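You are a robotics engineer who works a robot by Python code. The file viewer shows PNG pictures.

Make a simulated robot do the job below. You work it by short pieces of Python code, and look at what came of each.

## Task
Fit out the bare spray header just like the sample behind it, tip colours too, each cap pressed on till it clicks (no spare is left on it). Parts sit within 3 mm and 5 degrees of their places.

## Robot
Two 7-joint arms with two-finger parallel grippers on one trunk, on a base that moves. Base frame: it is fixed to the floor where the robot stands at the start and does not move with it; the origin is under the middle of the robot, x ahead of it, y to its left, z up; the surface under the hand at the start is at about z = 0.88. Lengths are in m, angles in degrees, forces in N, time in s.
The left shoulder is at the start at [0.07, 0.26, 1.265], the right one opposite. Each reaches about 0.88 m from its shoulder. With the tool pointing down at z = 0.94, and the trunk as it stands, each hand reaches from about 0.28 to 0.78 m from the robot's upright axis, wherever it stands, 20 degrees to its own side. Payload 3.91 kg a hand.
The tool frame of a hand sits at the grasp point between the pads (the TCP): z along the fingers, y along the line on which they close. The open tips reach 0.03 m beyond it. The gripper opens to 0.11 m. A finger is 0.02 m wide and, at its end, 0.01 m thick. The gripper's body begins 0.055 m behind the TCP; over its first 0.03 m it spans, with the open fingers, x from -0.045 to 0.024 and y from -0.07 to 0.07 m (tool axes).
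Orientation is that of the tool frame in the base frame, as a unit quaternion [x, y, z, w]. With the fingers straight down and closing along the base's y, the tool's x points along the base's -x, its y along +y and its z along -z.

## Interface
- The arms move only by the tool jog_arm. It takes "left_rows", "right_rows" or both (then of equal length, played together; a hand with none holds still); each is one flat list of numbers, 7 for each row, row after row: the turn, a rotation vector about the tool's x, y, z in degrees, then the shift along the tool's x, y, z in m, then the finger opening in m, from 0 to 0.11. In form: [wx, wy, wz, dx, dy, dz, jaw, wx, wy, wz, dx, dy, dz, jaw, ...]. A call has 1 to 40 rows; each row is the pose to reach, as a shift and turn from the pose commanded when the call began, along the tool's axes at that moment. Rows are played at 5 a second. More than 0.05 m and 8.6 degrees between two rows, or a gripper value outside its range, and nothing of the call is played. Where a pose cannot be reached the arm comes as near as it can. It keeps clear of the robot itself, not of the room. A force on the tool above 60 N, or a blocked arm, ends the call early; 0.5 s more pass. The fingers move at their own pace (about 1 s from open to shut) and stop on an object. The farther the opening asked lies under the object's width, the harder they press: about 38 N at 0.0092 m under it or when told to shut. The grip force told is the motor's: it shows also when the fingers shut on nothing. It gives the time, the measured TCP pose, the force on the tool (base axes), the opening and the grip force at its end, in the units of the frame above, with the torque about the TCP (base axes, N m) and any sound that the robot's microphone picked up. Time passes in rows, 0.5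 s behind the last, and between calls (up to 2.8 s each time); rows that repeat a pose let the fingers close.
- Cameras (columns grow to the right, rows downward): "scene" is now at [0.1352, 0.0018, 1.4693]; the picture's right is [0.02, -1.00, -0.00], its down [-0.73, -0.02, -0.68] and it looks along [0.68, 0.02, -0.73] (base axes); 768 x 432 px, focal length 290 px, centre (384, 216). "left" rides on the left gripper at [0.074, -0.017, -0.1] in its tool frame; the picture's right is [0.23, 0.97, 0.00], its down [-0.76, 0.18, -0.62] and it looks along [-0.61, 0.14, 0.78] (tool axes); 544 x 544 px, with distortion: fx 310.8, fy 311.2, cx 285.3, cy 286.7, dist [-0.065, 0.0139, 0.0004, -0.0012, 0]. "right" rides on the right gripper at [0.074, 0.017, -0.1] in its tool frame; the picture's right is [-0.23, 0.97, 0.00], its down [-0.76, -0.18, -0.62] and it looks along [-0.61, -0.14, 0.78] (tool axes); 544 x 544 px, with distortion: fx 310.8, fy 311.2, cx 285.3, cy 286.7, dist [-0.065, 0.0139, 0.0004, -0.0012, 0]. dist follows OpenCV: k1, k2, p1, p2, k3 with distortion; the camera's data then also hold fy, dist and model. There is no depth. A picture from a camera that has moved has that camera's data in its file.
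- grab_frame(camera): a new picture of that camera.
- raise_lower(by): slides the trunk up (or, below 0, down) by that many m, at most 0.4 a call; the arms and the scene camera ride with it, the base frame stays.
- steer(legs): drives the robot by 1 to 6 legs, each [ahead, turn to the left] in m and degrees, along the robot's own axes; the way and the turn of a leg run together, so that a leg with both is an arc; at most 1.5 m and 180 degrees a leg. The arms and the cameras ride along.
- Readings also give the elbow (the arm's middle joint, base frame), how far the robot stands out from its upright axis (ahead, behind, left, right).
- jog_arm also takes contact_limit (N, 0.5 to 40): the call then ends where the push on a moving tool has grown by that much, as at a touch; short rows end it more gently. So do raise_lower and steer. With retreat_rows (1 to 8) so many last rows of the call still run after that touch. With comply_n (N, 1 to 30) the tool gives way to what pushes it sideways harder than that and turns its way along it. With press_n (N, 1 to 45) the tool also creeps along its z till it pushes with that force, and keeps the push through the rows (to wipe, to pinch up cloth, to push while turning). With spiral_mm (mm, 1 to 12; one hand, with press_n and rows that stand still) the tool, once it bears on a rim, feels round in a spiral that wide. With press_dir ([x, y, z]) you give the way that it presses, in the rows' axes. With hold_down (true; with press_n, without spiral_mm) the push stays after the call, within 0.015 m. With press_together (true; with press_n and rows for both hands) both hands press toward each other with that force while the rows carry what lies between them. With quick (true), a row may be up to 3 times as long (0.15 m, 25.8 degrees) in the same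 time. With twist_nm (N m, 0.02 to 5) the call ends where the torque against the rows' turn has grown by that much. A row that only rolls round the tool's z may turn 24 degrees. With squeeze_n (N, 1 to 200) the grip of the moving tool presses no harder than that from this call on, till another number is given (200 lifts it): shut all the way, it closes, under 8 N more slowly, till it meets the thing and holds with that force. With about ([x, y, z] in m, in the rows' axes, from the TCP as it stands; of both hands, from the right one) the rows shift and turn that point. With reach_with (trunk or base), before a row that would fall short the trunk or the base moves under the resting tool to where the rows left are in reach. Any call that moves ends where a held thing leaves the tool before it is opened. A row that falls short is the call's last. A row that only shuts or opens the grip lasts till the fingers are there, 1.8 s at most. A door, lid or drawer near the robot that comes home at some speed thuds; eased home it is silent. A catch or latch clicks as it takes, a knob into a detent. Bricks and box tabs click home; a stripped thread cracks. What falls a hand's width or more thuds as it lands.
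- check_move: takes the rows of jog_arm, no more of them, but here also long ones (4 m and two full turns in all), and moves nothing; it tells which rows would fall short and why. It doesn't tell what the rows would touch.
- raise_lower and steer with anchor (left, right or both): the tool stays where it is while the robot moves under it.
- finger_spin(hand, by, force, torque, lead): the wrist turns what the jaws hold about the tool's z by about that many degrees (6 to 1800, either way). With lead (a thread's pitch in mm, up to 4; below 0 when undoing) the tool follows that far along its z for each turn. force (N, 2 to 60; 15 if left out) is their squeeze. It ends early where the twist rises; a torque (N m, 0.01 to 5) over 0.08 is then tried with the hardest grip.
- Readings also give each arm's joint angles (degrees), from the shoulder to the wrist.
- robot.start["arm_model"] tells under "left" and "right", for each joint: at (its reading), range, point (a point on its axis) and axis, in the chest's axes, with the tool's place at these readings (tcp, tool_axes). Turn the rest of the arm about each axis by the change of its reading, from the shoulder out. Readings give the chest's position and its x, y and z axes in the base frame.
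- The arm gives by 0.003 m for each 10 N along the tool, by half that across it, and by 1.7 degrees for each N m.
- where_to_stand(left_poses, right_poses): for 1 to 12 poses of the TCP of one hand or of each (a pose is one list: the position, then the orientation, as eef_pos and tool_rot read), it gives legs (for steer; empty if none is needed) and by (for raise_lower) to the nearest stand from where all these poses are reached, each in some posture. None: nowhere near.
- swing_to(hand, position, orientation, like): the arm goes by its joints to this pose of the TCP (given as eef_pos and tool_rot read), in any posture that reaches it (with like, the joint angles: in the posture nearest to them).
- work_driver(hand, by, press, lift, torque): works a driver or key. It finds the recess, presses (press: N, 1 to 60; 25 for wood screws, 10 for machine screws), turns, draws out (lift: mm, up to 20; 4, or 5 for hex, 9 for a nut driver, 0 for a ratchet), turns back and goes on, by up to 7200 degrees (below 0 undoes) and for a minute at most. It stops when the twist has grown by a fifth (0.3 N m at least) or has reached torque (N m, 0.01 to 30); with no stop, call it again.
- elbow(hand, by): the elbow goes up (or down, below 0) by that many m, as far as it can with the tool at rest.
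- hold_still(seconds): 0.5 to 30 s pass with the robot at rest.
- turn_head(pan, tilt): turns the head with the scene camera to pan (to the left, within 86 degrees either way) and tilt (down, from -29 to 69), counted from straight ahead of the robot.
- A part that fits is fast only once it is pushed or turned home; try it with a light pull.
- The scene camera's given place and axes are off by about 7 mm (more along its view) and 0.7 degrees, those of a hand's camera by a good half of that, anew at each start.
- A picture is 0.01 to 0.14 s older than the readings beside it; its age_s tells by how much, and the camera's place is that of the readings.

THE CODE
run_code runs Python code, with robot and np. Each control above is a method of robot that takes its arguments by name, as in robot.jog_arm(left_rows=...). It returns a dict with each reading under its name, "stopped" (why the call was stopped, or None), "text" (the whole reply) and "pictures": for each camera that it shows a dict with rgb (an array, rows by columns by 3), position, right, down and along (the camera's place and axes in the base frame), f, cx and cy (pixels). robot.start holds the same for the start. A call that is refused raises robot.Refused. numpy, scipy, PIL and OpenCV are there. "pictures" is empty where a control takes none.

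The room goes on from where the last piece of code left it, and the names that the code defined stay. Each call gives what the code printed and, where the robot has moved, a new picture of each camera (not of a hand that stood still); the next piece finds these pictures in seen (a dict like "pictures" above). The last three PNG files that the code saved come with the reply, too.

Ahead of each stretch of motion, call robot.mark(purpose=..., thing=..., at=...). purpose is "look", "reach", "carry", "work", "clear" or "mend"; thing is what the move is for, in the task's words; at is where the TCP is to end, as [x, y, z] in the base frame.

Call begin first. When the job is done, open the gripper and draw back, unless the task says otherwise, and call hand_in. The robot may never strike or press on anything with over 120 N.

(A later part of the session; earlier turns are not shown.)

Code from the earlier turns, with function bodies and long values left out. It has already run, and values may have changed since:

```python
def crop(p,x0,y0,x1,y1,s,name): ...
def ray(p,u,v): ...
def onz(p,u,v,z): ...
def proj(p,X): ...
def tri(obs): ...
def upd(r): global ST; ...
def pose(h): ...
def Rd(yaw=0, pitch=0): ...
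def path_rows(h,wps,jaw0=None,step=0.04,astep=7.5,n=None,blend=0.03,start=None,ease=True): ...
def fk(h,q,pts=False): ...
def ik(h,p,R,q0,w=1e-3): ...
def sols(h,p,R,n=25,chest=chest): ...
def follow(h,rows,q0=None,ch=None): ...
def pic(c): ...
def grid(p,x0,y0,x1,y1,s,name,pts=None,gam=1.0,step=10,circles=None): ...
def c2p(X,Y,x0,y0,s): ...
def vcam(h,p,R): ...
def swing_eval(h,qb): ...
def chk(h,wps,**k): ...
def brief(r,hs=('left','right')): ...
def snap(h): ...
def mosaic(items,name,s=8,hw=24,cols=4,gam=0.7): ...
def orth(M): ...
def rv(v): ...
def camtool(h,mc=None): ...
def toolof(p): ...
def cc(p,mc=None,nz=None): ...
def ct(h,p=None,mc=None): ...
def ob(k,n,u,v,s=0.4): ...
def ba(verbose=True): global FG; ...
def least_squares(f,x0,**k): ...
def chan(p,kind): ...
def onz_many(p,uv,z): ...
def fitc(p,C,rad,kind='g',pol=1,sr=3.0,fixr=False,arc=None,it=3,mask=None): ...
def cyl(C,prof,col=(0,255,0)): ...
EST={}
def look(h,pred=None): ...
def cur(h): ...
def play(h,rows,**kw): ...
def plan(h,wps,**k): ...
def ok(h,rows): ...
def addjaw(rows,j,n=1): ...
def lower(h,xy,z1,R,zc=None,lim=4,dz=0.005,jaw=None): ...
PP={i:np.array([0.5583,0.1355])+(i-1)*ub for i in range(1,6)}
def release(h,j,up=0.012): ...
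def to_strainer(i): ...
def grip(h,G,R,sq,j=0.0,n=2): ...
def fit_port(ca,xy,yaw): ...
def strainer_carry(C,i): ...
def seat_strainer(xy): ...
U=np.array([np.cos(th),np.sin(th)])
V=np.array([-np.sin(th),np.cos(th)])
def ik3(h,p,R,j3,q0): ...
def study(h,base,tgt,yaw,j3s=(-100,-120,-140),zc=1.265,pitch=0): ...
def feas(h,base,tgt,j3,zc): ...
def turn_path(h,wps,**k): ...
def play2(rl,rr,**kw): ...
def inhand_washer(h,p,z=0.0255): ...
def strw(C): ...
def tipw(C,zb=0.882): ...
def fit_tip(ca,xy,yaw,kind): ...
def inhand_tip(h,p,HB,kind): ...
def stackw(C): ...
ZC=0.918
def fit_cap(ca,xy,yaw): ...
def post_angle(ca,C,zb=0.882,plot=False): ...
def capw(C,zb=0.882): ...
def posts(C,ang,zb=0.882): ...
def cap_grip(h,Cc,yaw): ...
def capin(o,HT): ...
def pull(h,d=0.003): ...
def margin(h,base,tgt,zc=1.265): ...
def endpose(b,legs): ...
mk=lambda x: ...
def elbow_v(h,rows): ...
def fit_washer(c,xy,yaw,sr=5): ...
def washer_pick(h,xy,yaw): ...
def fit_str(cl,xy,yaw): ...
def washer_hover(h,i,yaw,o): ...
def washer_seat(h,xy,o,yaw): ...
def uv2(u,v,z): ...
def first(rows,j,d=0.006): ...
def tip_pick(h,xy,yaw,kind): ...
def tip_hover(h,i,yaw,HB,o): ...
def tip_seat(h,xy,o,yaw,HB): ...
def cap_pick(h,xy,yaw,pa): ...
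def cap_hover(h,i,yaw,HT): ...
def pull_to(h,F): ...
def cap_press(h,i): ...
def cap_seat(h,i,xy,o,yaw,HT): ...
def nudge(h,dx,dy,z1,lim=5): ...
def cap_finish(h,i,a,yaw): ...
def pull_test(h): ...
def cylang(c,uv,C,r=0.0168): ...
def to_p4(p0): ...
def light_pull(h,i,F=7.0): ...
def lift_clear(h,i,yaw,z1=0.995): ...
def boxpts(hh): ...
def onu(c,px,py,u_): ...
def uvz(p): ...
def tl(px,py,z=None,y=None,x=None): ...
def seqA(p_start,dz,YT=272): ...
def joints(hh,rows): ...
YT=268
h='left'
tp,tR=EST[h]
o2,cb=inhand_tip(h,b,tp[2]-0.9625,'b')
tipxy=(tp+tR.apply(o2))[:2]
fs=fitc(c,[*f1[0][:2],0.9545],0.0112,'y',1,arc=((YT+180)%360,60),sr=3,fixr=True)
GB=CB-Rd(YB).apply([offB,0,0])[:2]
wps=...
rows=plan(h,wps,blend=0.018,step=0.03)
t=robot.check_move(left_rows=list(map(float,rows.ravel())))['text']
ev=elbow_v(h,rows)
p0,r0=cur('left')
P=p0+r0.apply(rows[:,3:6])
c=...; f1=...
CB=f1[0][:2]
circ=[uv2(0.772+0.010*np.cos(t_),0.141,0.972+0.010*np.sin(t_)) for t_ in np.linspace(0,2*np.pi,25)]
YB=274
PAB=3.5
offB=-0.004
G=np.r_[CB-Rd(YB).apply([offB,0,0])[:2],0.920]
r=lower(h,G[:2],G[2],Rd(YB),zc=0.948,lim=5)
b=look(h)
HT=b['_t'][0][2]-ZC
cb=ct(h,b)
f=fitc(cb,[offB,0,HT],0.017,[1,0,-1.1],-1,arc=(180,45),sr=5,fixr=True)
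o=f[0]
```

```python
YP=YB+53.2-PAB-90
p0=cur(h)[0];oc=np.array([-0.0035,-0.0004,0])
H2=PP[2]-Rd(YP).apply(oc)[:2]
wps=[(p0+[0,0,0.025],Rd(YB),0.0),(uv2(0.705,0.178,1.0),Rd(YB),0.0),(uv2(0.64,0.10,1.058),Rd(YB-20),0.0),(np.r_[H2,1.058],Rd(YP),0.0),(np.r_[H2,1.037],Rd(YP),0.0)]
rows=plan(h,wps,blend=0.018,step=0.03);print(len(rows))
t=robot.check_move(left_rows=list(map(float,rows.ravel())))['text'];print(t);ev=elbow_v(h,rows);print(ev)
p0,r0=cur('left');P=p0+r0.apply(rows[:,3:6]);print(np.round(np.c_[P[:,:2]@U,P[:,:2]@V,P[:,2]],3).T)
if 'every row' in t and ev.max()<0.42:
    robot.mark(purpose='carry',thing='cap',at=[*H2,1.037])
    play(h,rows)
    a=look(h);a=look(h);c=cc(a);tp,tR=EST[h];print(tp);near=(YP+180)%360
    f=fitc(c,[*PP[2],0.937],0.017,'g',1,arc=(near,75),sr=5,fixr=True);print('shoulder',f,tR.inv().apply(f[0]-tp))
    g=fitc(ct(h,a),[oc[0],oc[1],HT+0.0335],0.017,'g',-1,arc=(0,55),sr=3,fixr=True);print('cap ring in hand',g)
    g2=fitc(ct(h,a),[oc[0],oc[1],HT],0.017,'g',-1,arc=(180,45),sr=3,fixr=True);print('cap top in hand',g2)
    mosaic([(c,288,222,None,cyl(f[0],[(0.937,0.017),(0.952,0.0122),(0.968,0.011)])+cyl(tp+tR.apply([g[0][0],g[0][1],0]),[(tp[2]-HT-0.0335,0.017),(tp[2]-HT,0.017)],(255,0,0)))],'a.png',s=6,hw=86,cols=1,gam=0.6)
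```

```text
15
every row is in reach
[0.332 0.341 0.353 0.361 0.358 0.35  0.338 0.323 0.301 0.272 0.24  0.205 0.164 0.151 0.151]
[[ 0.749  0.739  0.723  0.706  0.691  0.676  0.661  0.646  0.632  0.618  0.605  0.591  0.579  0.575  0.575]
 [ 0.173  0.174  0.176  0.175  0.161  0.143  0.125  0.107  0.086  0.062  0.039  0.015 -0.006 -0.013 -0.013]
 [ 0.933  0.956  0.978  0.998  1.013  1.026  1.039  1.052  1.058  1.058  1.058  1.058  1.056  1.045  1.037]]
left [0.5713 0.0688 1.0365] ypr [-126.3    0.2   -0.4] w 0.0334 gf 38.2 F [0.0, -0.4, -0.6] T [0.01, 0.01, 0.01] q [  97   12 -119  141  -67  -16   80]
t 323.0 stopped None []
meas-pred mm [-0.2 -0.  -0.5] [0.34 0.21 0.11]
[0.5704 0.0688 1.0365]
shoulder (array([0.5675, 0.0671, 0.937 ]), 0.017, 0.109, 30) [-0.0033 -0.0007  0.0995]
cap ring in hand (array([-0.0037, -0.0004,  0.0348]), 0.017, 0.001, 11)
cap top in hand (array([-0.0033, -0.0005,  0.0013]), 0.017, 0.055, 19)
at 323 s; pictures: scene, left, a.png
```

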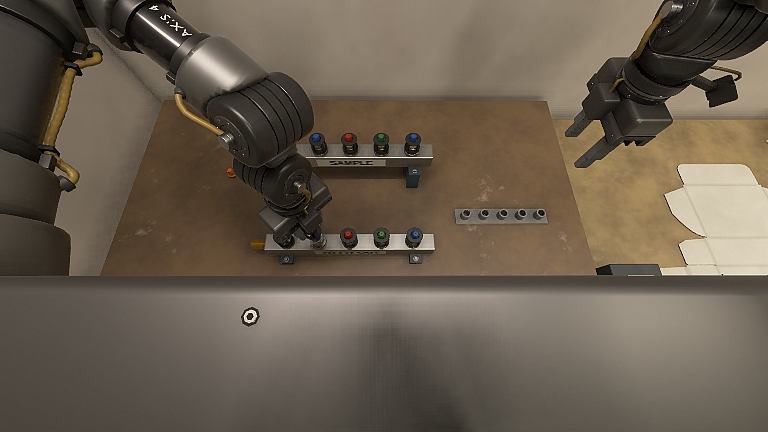

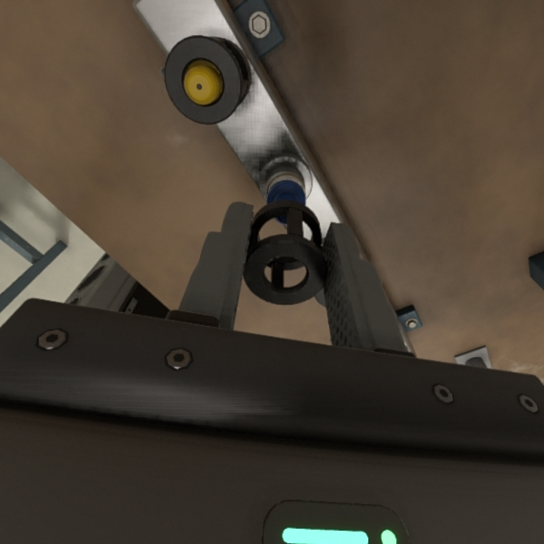

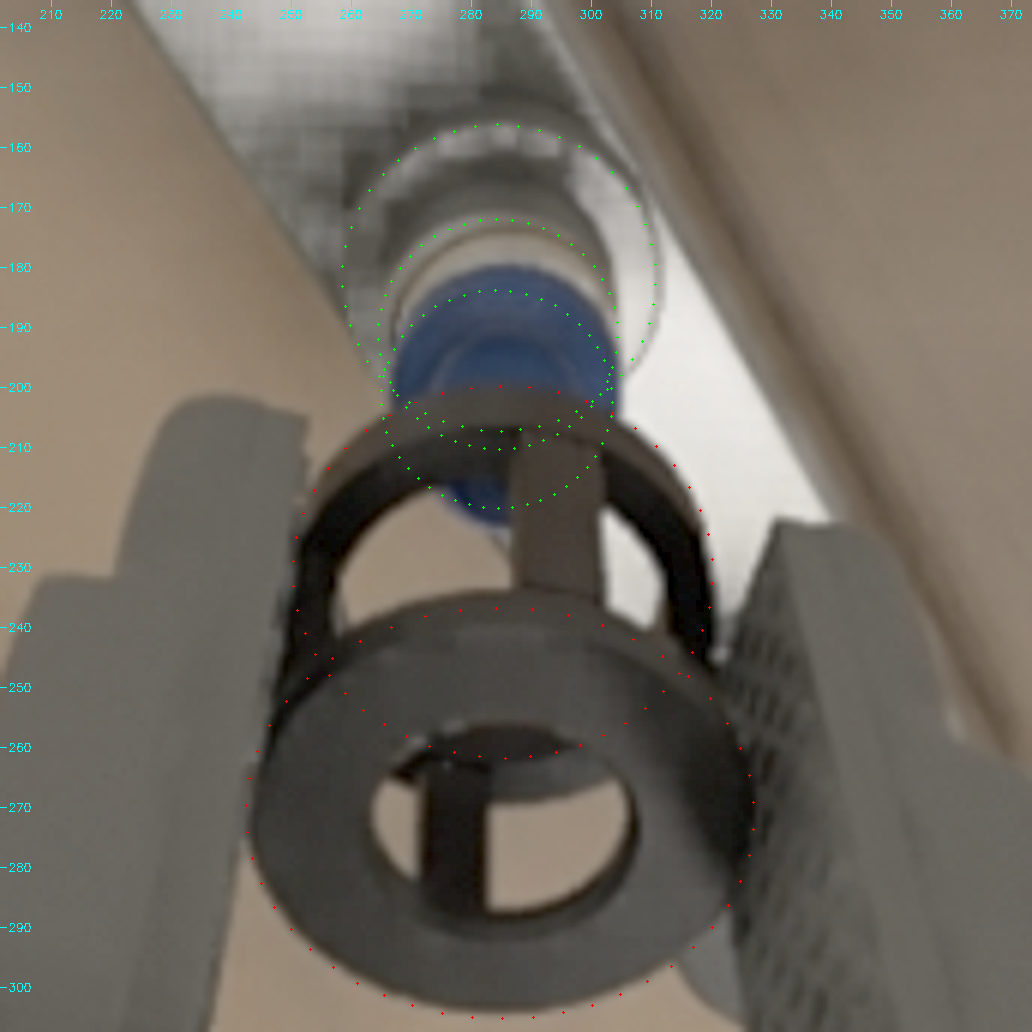

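```python
xy=f[0][:2]+Rd(YP).apply([0,0.0002,0])[:2]
robot.mark(purpose='carry',thing='cap',at=[*H2,0.977])
r=lower(h,xy-Rd(YP).apply([-0.0036,-0.0004,0])[:2],0.970,Rd(YP),lim=6,zc=cur(h)[0][2]-0.012)
a=look(h);tp,tR=EST[h];c=cc(a);print('z',tp[2])
if tp[2]>0.983:
    f=fitc(c,[*xy,0.937],0.017,'g',1,arc=((YP+180)%360,60),sr=4,fixr=True);print('port in tool',f,tR.inv().apply(f[0]-tp))
mosaic([(c,286,242)],'a.png',s=7,hw=66,cols=1,gam=0.55)
```

```text
left [0.5718 0.0689 0.9888] ypr [-126.4    0.1    0.1] w 0.0334 gf 38.1 F [0.0, 0.2, -1.3] T [-0.03, 0.02, 0.02] q [  90   12 -122  136  -67  -22   75]
t 325.9 stopped stopped in row 12 (left hand): the force on the tool changed by as much as was asked; the commanded pose now lies on the row's line, as far along as the tool got ["stopped in row 12 (left hand): the force on the tool changed by as much as was asked; the commanded pose now lies on the row's line, as far along as the tool got"]
z 0.9876591922048135
port in tool (array([0.5684, 0.067 , 0.937 ]), 0.017, 0.096, 24) [-0.004  -0.0009  0.0507]
at 326 s; pictures: scene, left, a.png
```

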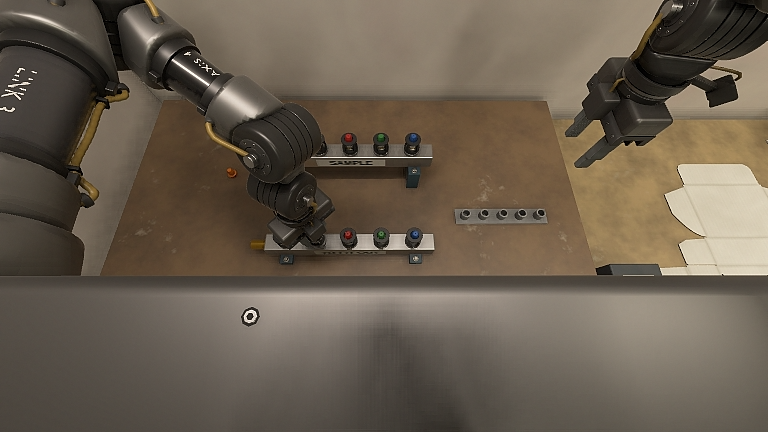

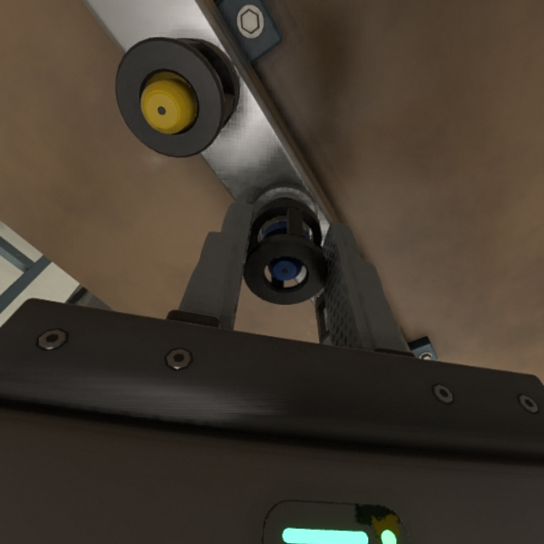

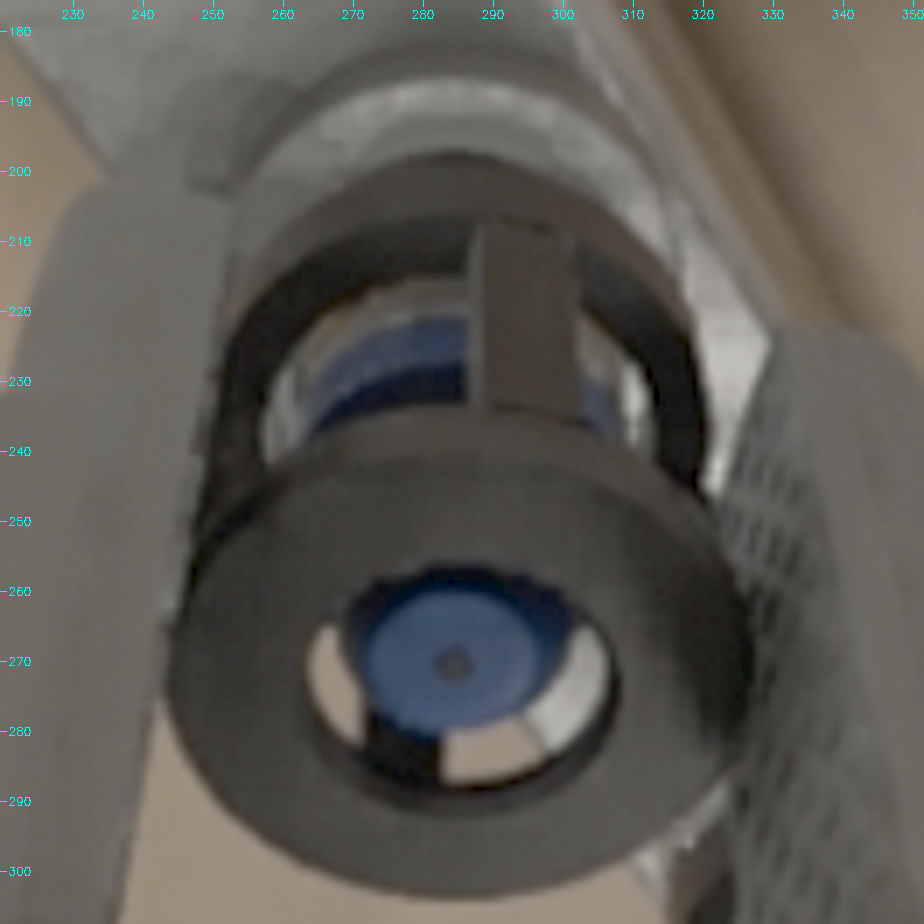

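```python
robot.mark(purpose='work',thing='cap',at=[*H2,0.977])
dx,dy=-0.0003,-0.0005;p0=cur(h)[0]
rows=[[0,0,0,dx,dy,0.0,0.0]]+[[0,0,0,dx,dy,z,0.0] for z in np.linspace(0,p0[2]-0.969,6)[1:]]
r=play(h,rows,contact_limit=12);a=look(h);print('z',EST[h][0][2])
mosaic([(cc(a),286,242)],'a.png',s=7,hw=66,cols=1,gam=0.55)
```

```text
left [0.5723 0.0696 0.9887] ypr [-126.4    0.3    0.2] w 0.0334 gf 37.5 F [1.6, 1.3, -0.6] T [0.06, -0.01, -0.01] q [  90   12 -122  136  -67  -23   75]
t 327.2 stopped stopped in row 4 (left hand): the force on the tool changed by as much as was asked; the commanded pose now lies on the row's line, as far along as the tool got ["stopped in row 4 (left hand): the force on the tool changed by as much as was asked; the commanded pose now lies on the row's line, as far along as the tool got"]
z 0.987908247338529
at 327 s; pictures: scene, a.png
```

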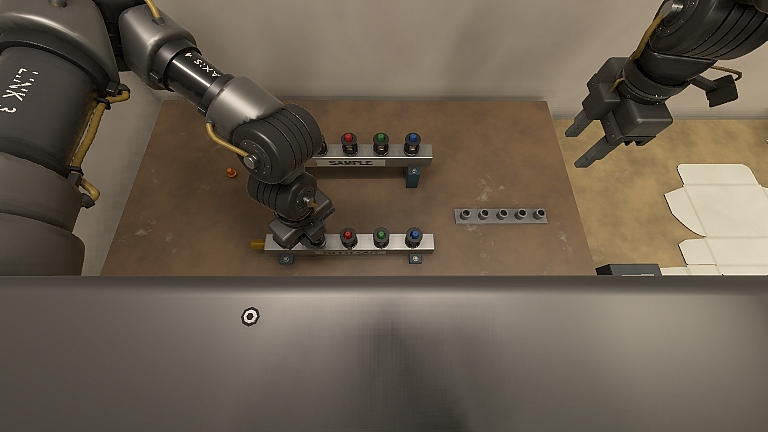

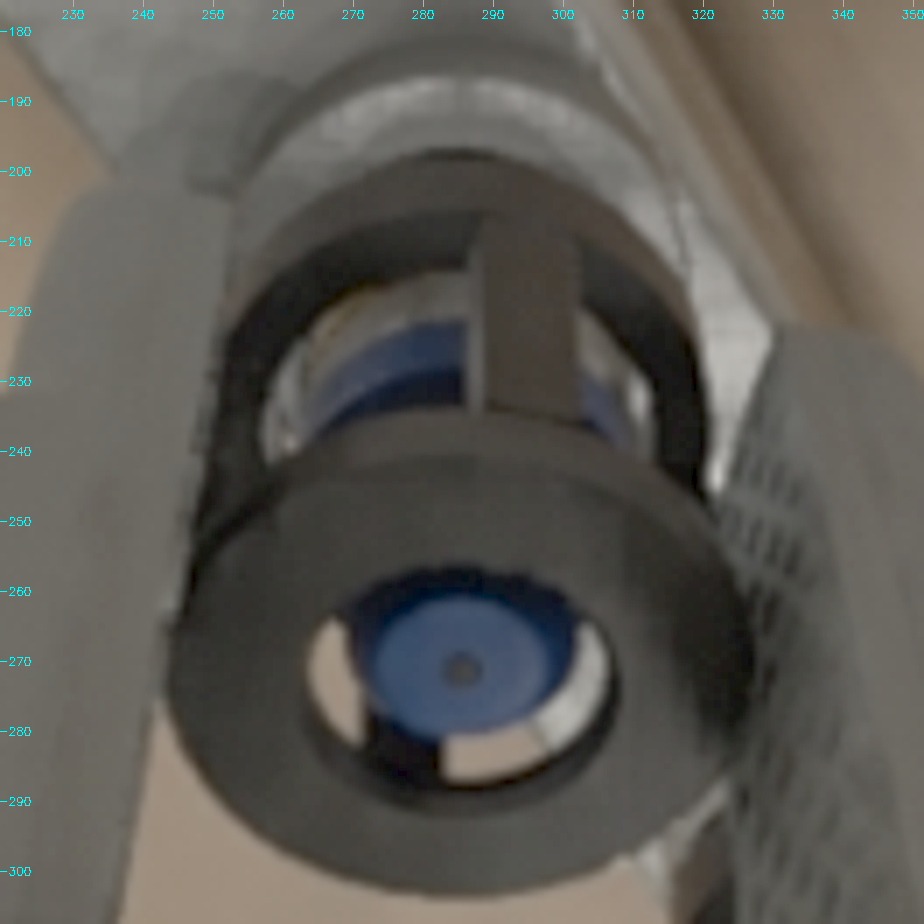

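```python
tp,tR=EST[h];c=cc(a)
f=fitc(c,[*xy,0.937],0.017,'g',1,arc=((YP+180)%360,60),sr=4,fixr=True);print('port in tool',f,tR.inv().apply(f[0]-tp))
robot.mark(purpose='work',thing='cap',at=[*H2,0.977])
r=play(h,[[0,0,0,0,0,0,0.0]]*5,press_n=28,spiral_mm=2)
b=look(h);print('z',EST[h][0][2])
mosaic([(cc(b),286,242)],'a.png',s=7,hw=66,cols=1,gam=0.55)
```

```text
port in tool (array([0.5684, 0.0667, 0.937 ]), 0.017, 0.099, 24) [-0.0038 -0.0006  0.0509]
left [0.5722 0.0704 0.9786] ypr [-126.6   -0.8    0.1] w 0.0334 gf 37.8 F [-2.2, -1.1, 1.7] T [-0.01, 0.03, -0.04] q [  88   14 -122  134  -66  -23   71]
t 330.5 stopped stopped in row 5 (left hand): it sank and bears again, or is held from two sides; the commanded pose is now the measured one ['the left tool went since the first touch: [0.0008, 0.0012, -0.0011]', 'heard: snap', 'stopped in row 5 (left hand): it sank and bears again, or is held from two sides; the commanded pose is now the measured one']
z 0.9778113896057481
at 331 s; pictures: scene, left, a.png
```

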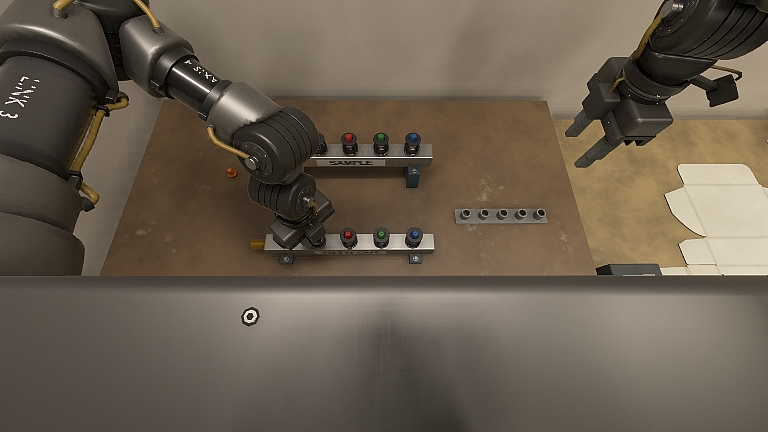

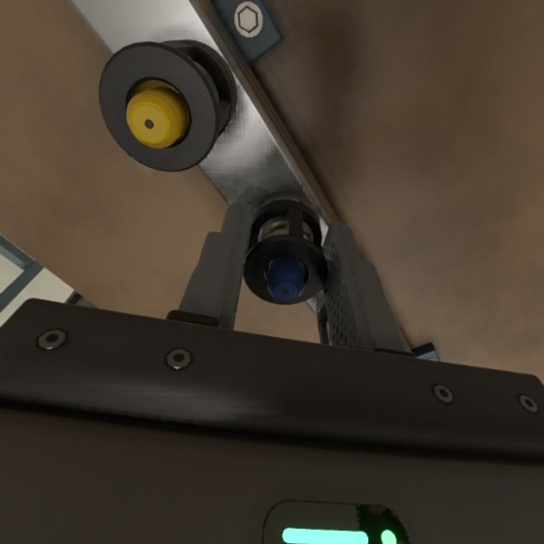

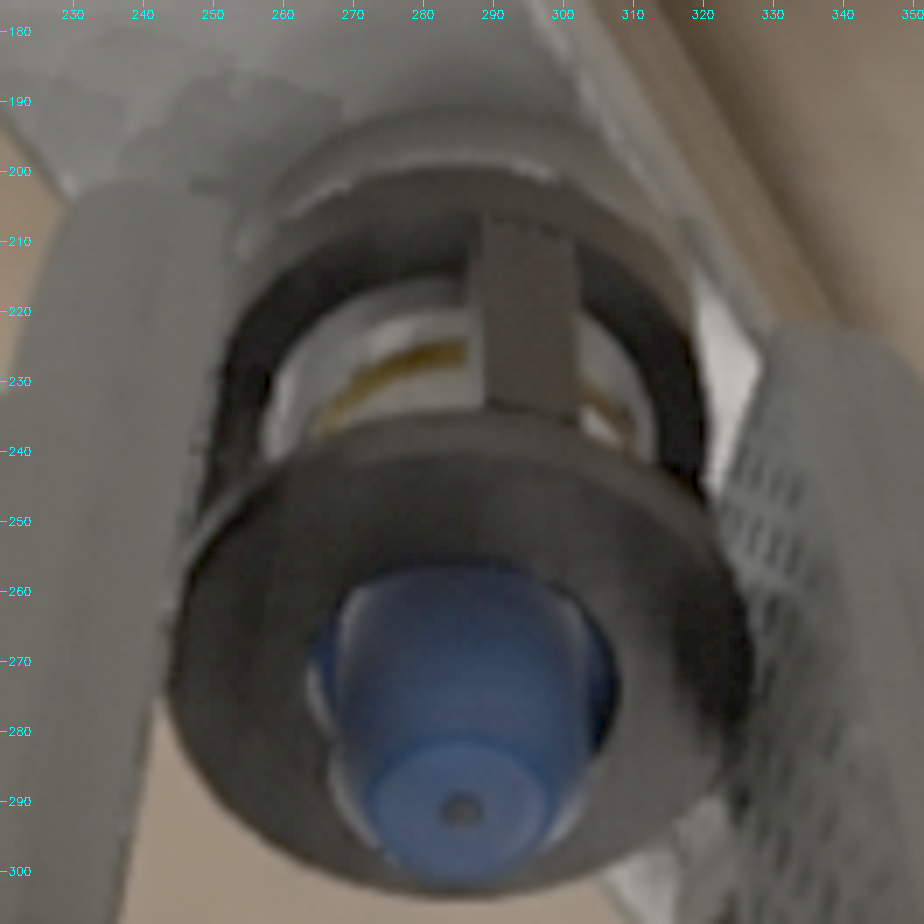

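```python
held=light_pull(h,2,4.5);print(held)
b2_=look(h)
mosaic([(cc(b),286,242),(cc(b2_),286,242)],'a.png',s=7,hw=66,cols=2,gam=0.55)
```

```text
left [0.5723 0.0705 0.9786] ypr [-126.6   -0.9    0.3] w 0.0334 gf 38.2 F [-4.3, -2.8, -5.4] T [0.03, -0.29, -0.11] q [  88   14 -122  134  -66  -24   71]
t 331.4 stopped None []
True
at 331 s; pictures: scene, a.png
```

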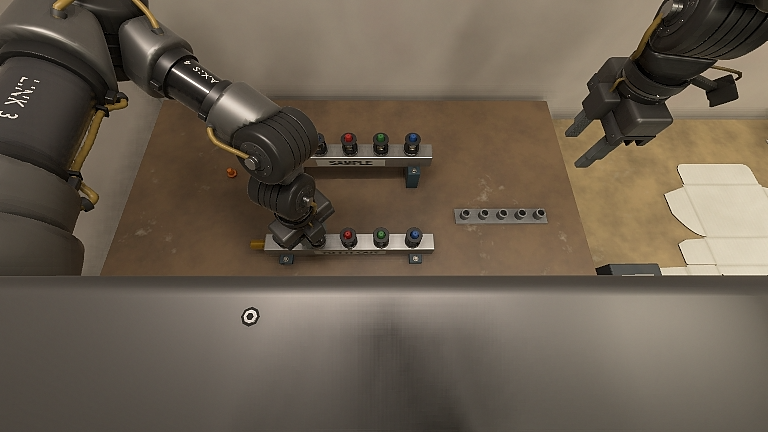

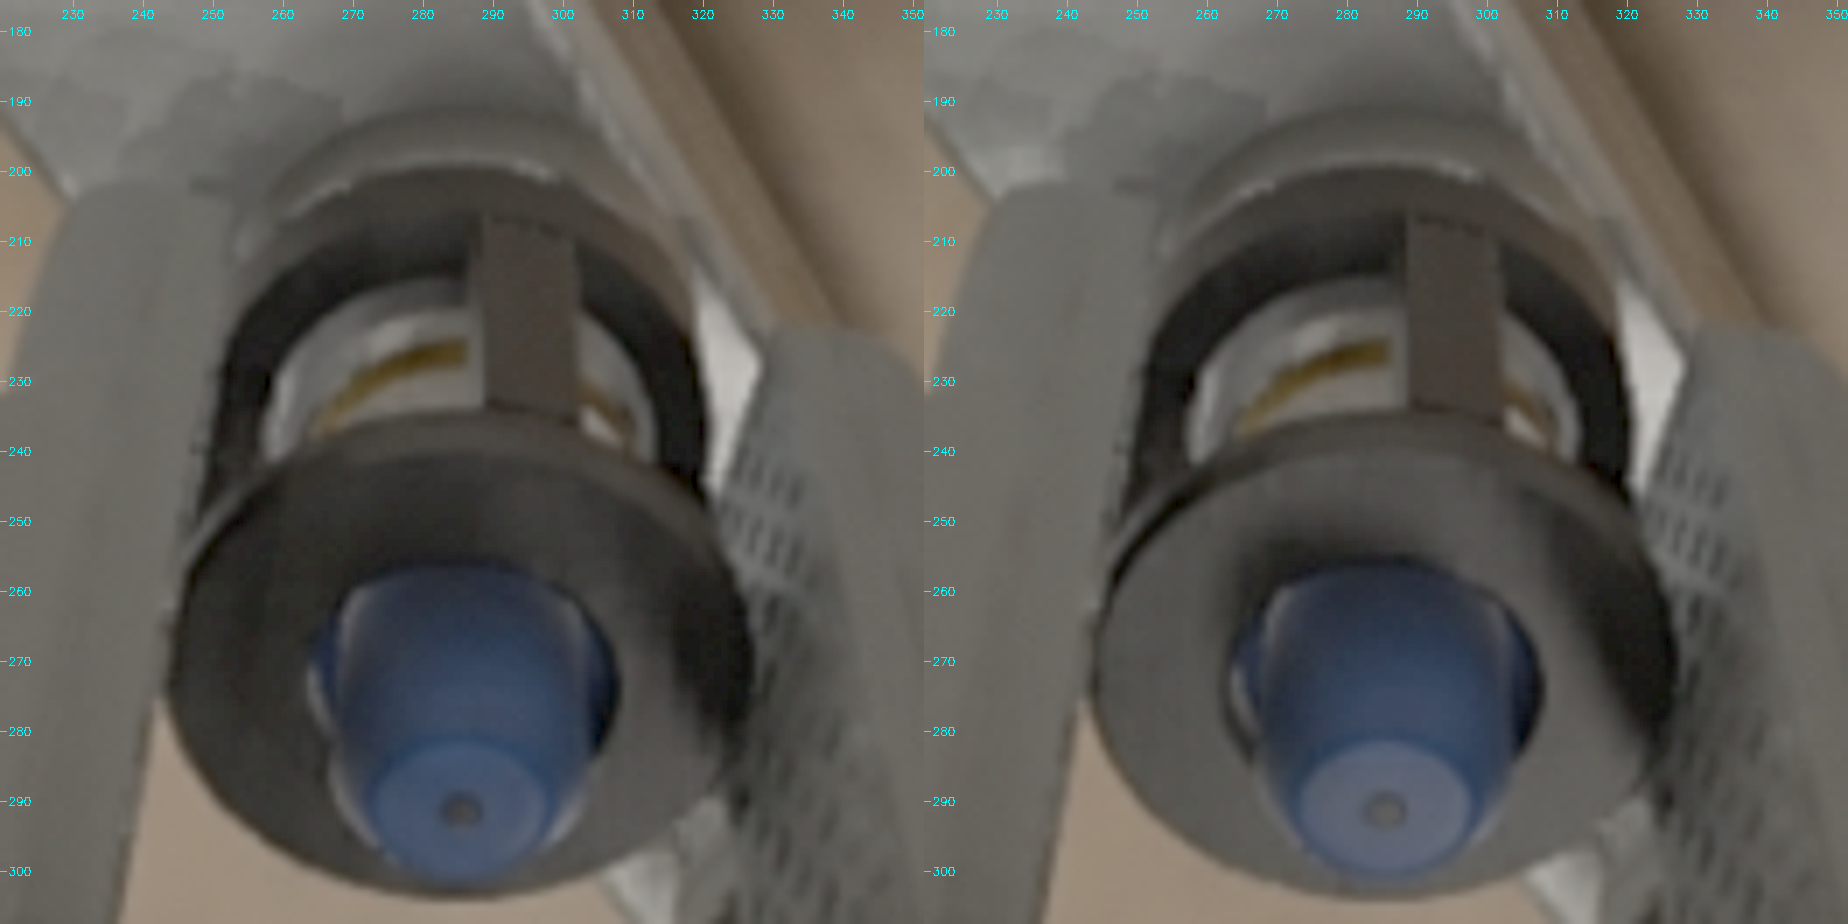

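```python
release(h,0.047);P2done=look(h)
p0=cur(h)[0];END=uv2(0.60,0.20,1.13)
wps=[(p0+[0,0,0.06],Rd(YP),0.047),(uv2(0.60,0.09,1.08),Rd(YP+10),0.055),(END,Rd(YP+25),0.06)]
rows=plan(h,wps,blend=0.018,step=0.03)
t=robot.check_move(left_rows=list(map(float,rows.ravel())))['text'];print(t);ev=elbow_v(h,rows);print(ev)
p0,r0=cur('left');P=p0+r0.apply(rows[:,3:6]);print(np.round(np.c_[P[:,:2]@U,P[:,:2]@V,P[:,2]],3).T)
mosaic([(cc(P2done),286,242),(cc(P2done),165,108)],'a.png',s=6,hw=75,cols=2,gam=0.55)
```

```text
left [0.5725 0.0704 0.9785] ypr [-126.6   -0.8    0.3] w 0.0467 gf 0.2 F [0.1, -0.6, 0.7] T [0.03, 0.0, -0.03] q [  88   14 -122  134  -66  -24   71]
t 332.4 stopped None []
meas-pred mm [ 0.2 -0.1 -0.1] [ 0.08 -0.05 -0.01]
left hand would fall short: row 8, 9, 10, 11 (row 8: joint 3, 4 at its end (1 is at the shoulder); short by 0.028 m and 3.0 degrees; another posture of the arm reaches the last pose; with reach_with the robot looks for a place from which the rows are in reach)
[0.164 0.159 0.171 0.177 0.166 0.21  0.252 0.292 0.329 0.362 0.382 0.39 ]
[[ 0.576  0.576  0.578  0.584  0.59   0.596  0.6    0.6    0.6    0.6    0.6    0.6  ]
 [-0.012 -0.012 -0.002  0.022  0.048  0.073  0.098  0.124  0.149  0.175  0.192  0.2  ]
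 [ 0.992  1.02   1.041  1.052  1.062  1.073  1.084  1.095  1.107  1.118  1.127  1.13 ]]
at 332 s; pictures: scene, left, a.png
```

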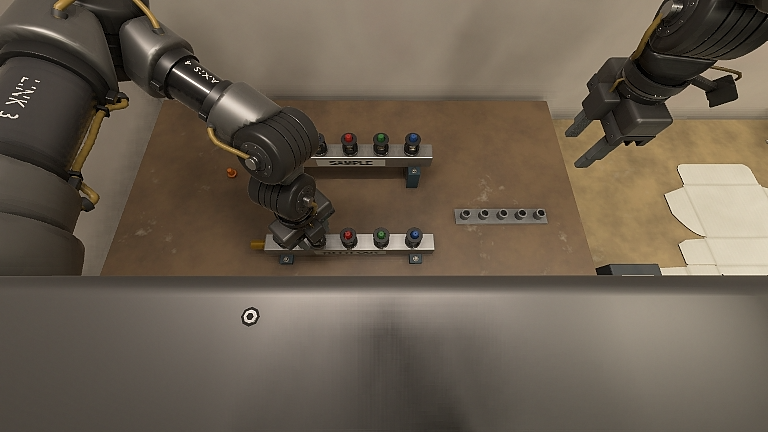

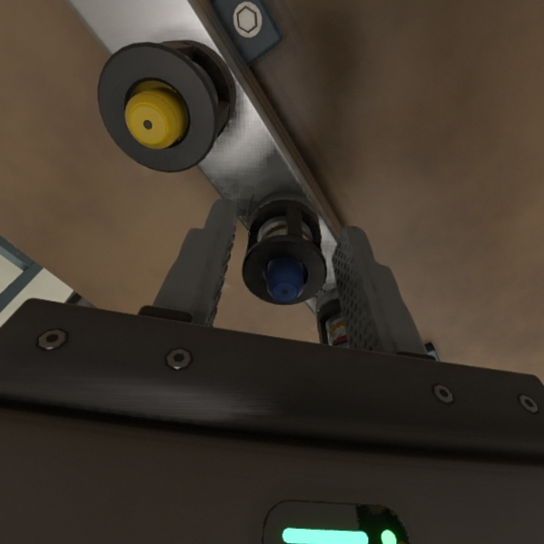

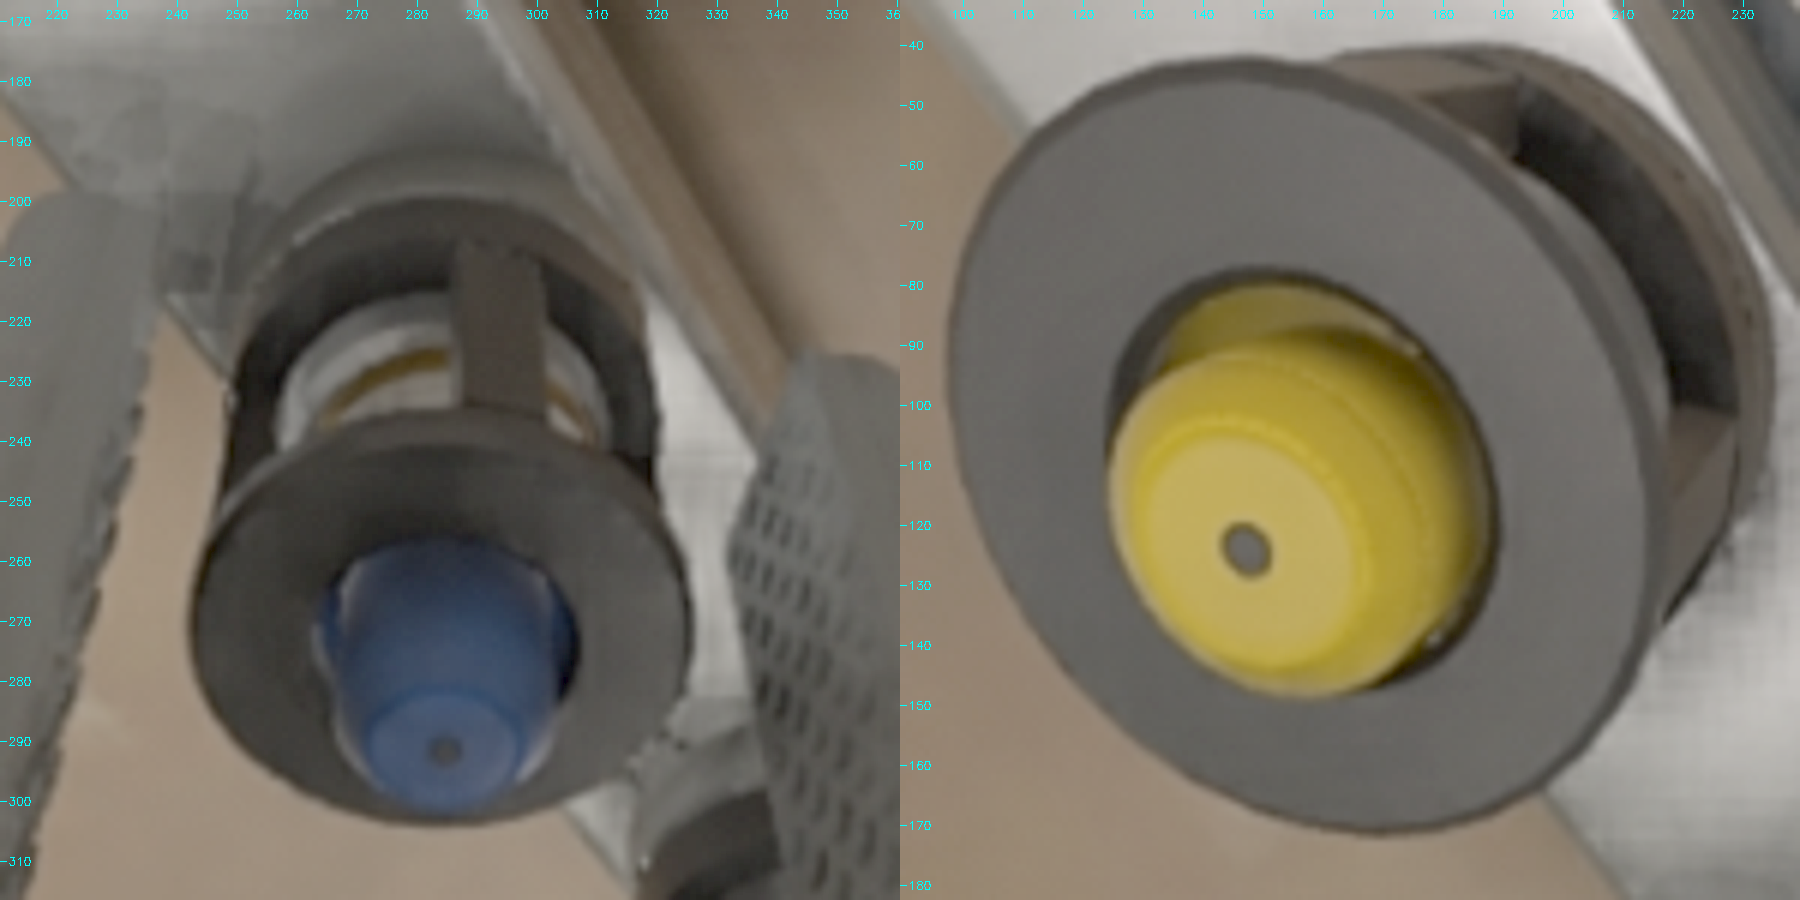

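```python
p0=cur(h)[0];END=uv2(0.665,0.19,1.12)
wps=[(p0+[0,0,0.058],Rd(YP),0.047),(uv2(0.65,0.07,1.075),Rd(YP),0.055),(END,Rd(YP),0.06)]
rows=plan(h,wps,blend=0.016,step=0.03)
t=robot.check_move(left_rows=list(map(float,rows.ravel())))['text'];print(t);ev=elbow_v(h,rows);print(ev)
p0,r0=cur('left');P=p0+r0.apply(rows[:,3:6]);print(np.round(np.c_[P[:,:2]@U,P[:,:2]@V,P[:,2]],3).T)
if 'every row' in t and ev.max()<0.42:
    robot.mark(purpose='clear',thing='spray header',at=list(END))
    play(h,rows)
    s=snap('scene');s['rgb']=np.mean([pic('scene')['rgb'].astype(float) for i in range(6)],0).round().astype(np.uint8);sc=cc(s)
    grid(sc,245,122,445,272,9,'a.png',gam=0.7)
```

```text
every row is in reach
[0.164 0.159 0.169 0.201 0.231 0.258 0.282 0.307 0.332 0.355 0.375 0.387 0.392]
[[ 0.576  0.576  0.582  0.598  0.614  0.631  0.646  0.653  0.656  0.659  0.662  0.664  0.665]
 [-0.012 -0.012 -0.005  0.012  0.031  0.049  0.068  0.092  0.116  0.141  0.165  0.183  0.19 ]
 [ 0.991  1.017  1.038  1.047  1.056  1.065  1.074  1.083  1.092  1.102  1.111  1.117  1.12 ]]
left [0.6324 0.283  1.1229] ypr [-126.3    0.     0. ] w 0.0627 gf 0.2 F [-0.6, 0.6, -0.2] T [-0.01, 0.03, -0.03] q [ 115   54 -120  131  -73    5   29]
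t 335.6 stopped None []
at 336 s; pictures: scene, left, a.png
```

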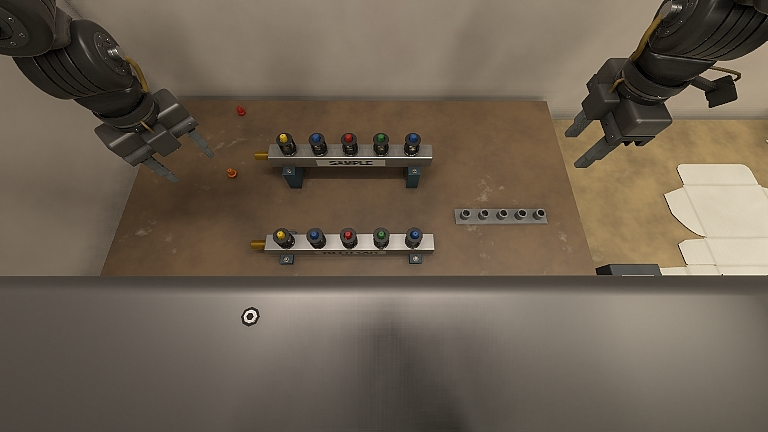

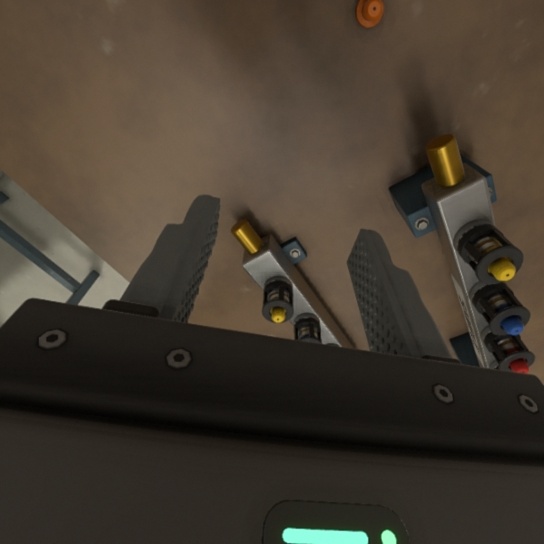

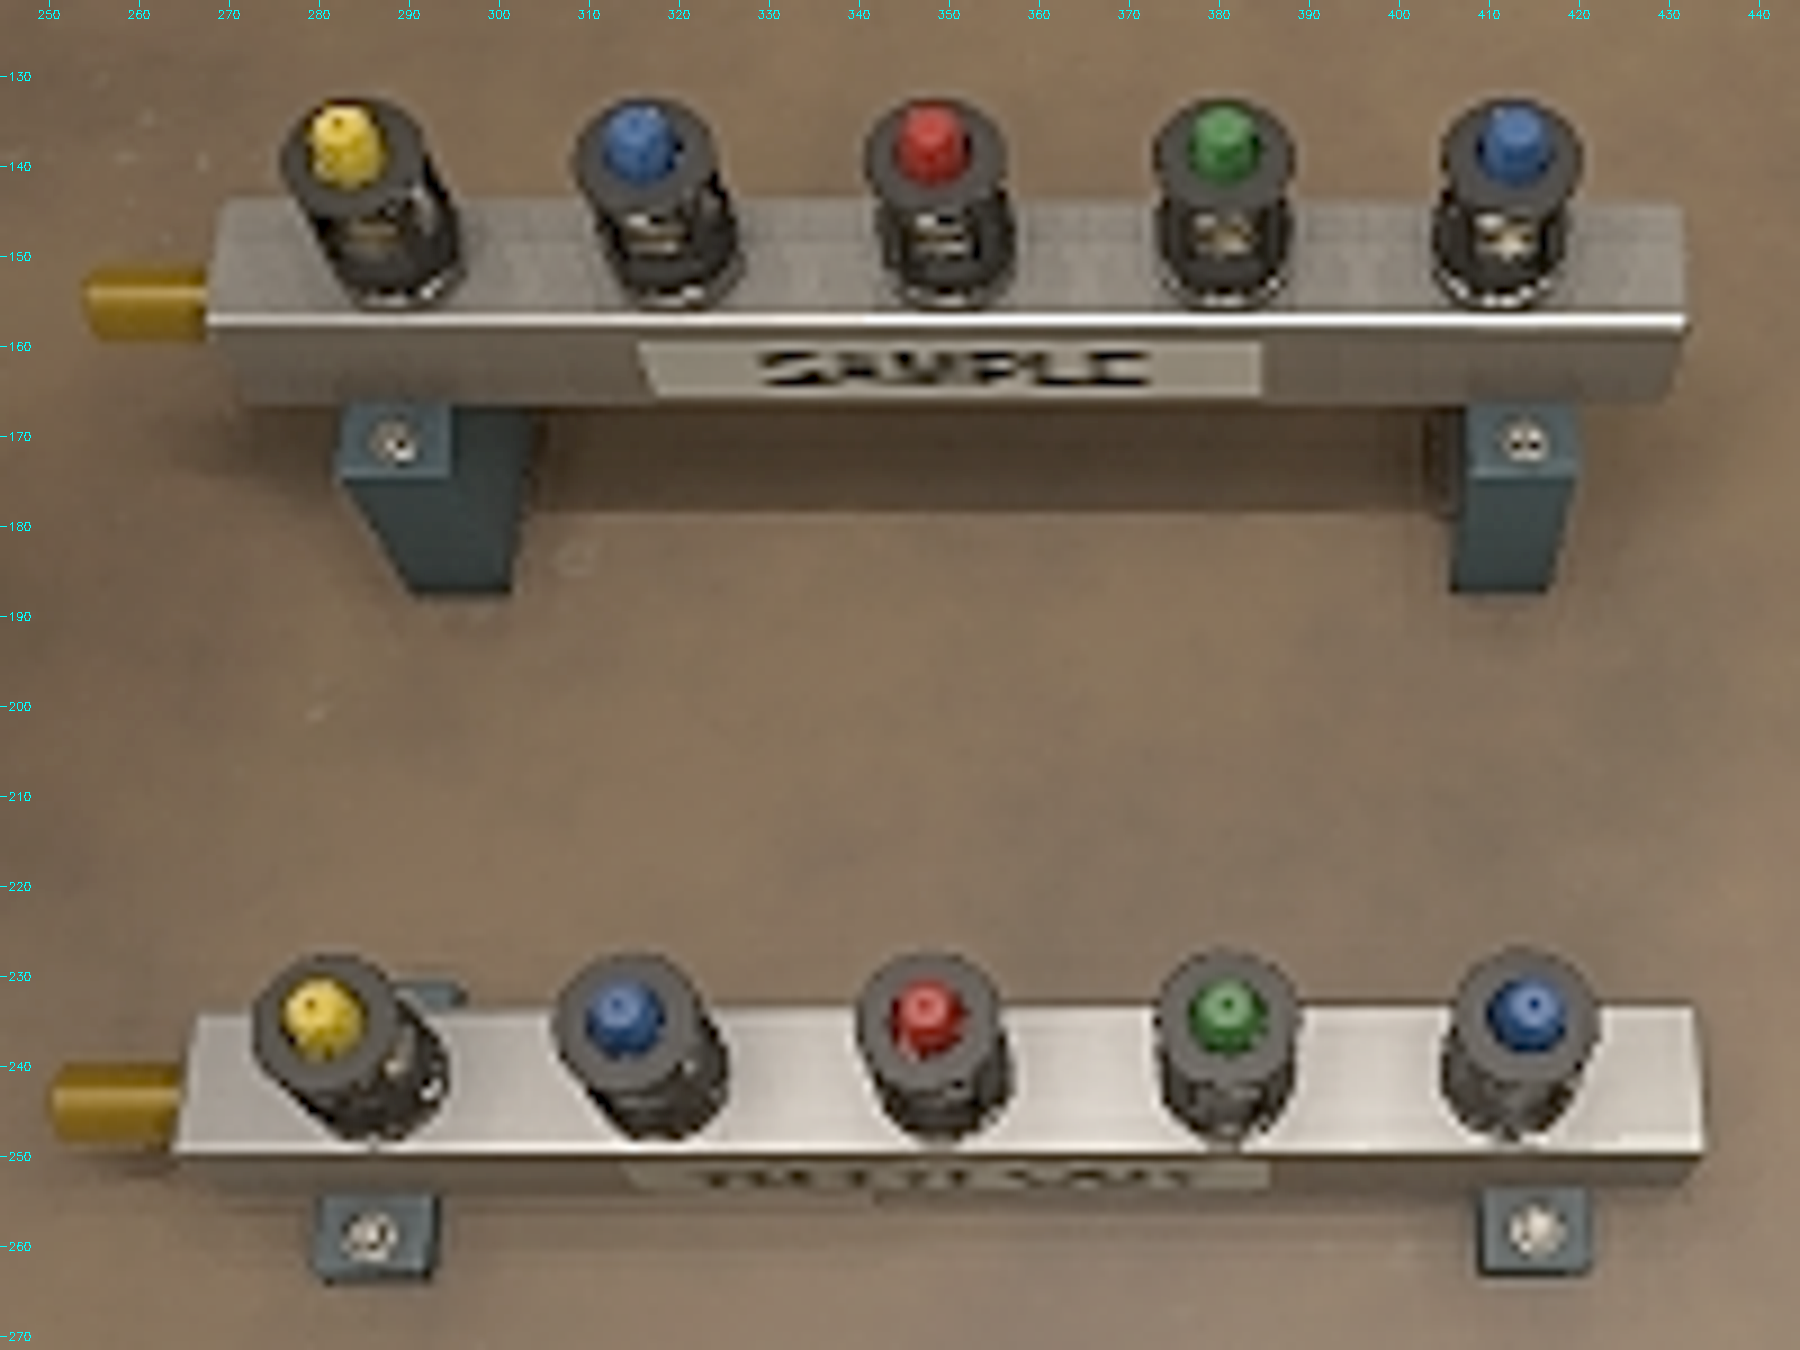

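```python
a=look('left');c=cc(a)
S1_=uv2(0.772,0.0548,0)[:2]
def mdl(C,dz=0): return cyl(C,[(0.937+dz,0.017),(0.974+dz,0.017),(0.9848+dz,0.005)])
u1,v1=proj(c,[[*PP[1],0.96]])[0];u2,v2=proj(c,[[*S1_,1.02]])[0]
mosaic([(c,u1+8,v1+8,None,mdl(PP[1])+mdl(PP[2])),(c,u1+8,v1+8),(c,min(u2,498),v2,None,mdl(S1_,0.06)),(c,min(u2,498),v2)],'a.png',s=8,hw=45,cols=2,gam=0.55)
for i in range(1,6):
    f=fitc(sc,[*PP[i],0.974],0.017,'g',0 if False else 1,arc=(8,50),sr=2,fixr=True)
    print(i,'cap top vs port (mm)',np.round((f[0][:2]-PP[i])*1e3,1),f[2:])
grid(sc,262,218,442,268,10,'b.png',gam=0.7,circles=sum([cyl(PP[i],[(0.974,0.017),(0.9848,0.005)]) for i in range(1,6)],[]))
print('orange',np.round(onz(sc,233,174,0.884),3),'red',np.round(onz(sc,241.5,112.5,0.884),3))
```

```text
meas-pred mm [0.7 0.8 2.4] [-0.01  0.05  0.07]
1 cap top vs port (mm) [-2.   1.3] (0.0, 2)
2 cap top vs port (mm) [-2.7  0.6] (0.173, 9)
3 cap top vs port (mm) [-3.4 -0.5] (0.185, 17)
4 cap top vs port (mm) [-3.  -0.3] (0.185, 13)
5 cap top vs port (mm) [-3.7 -0.3] (0.086, 9)
orange [0.733 0.342 0.884] red [0.936 0.387 0.884]
at 336 s; pictures: a.png, b.png
```

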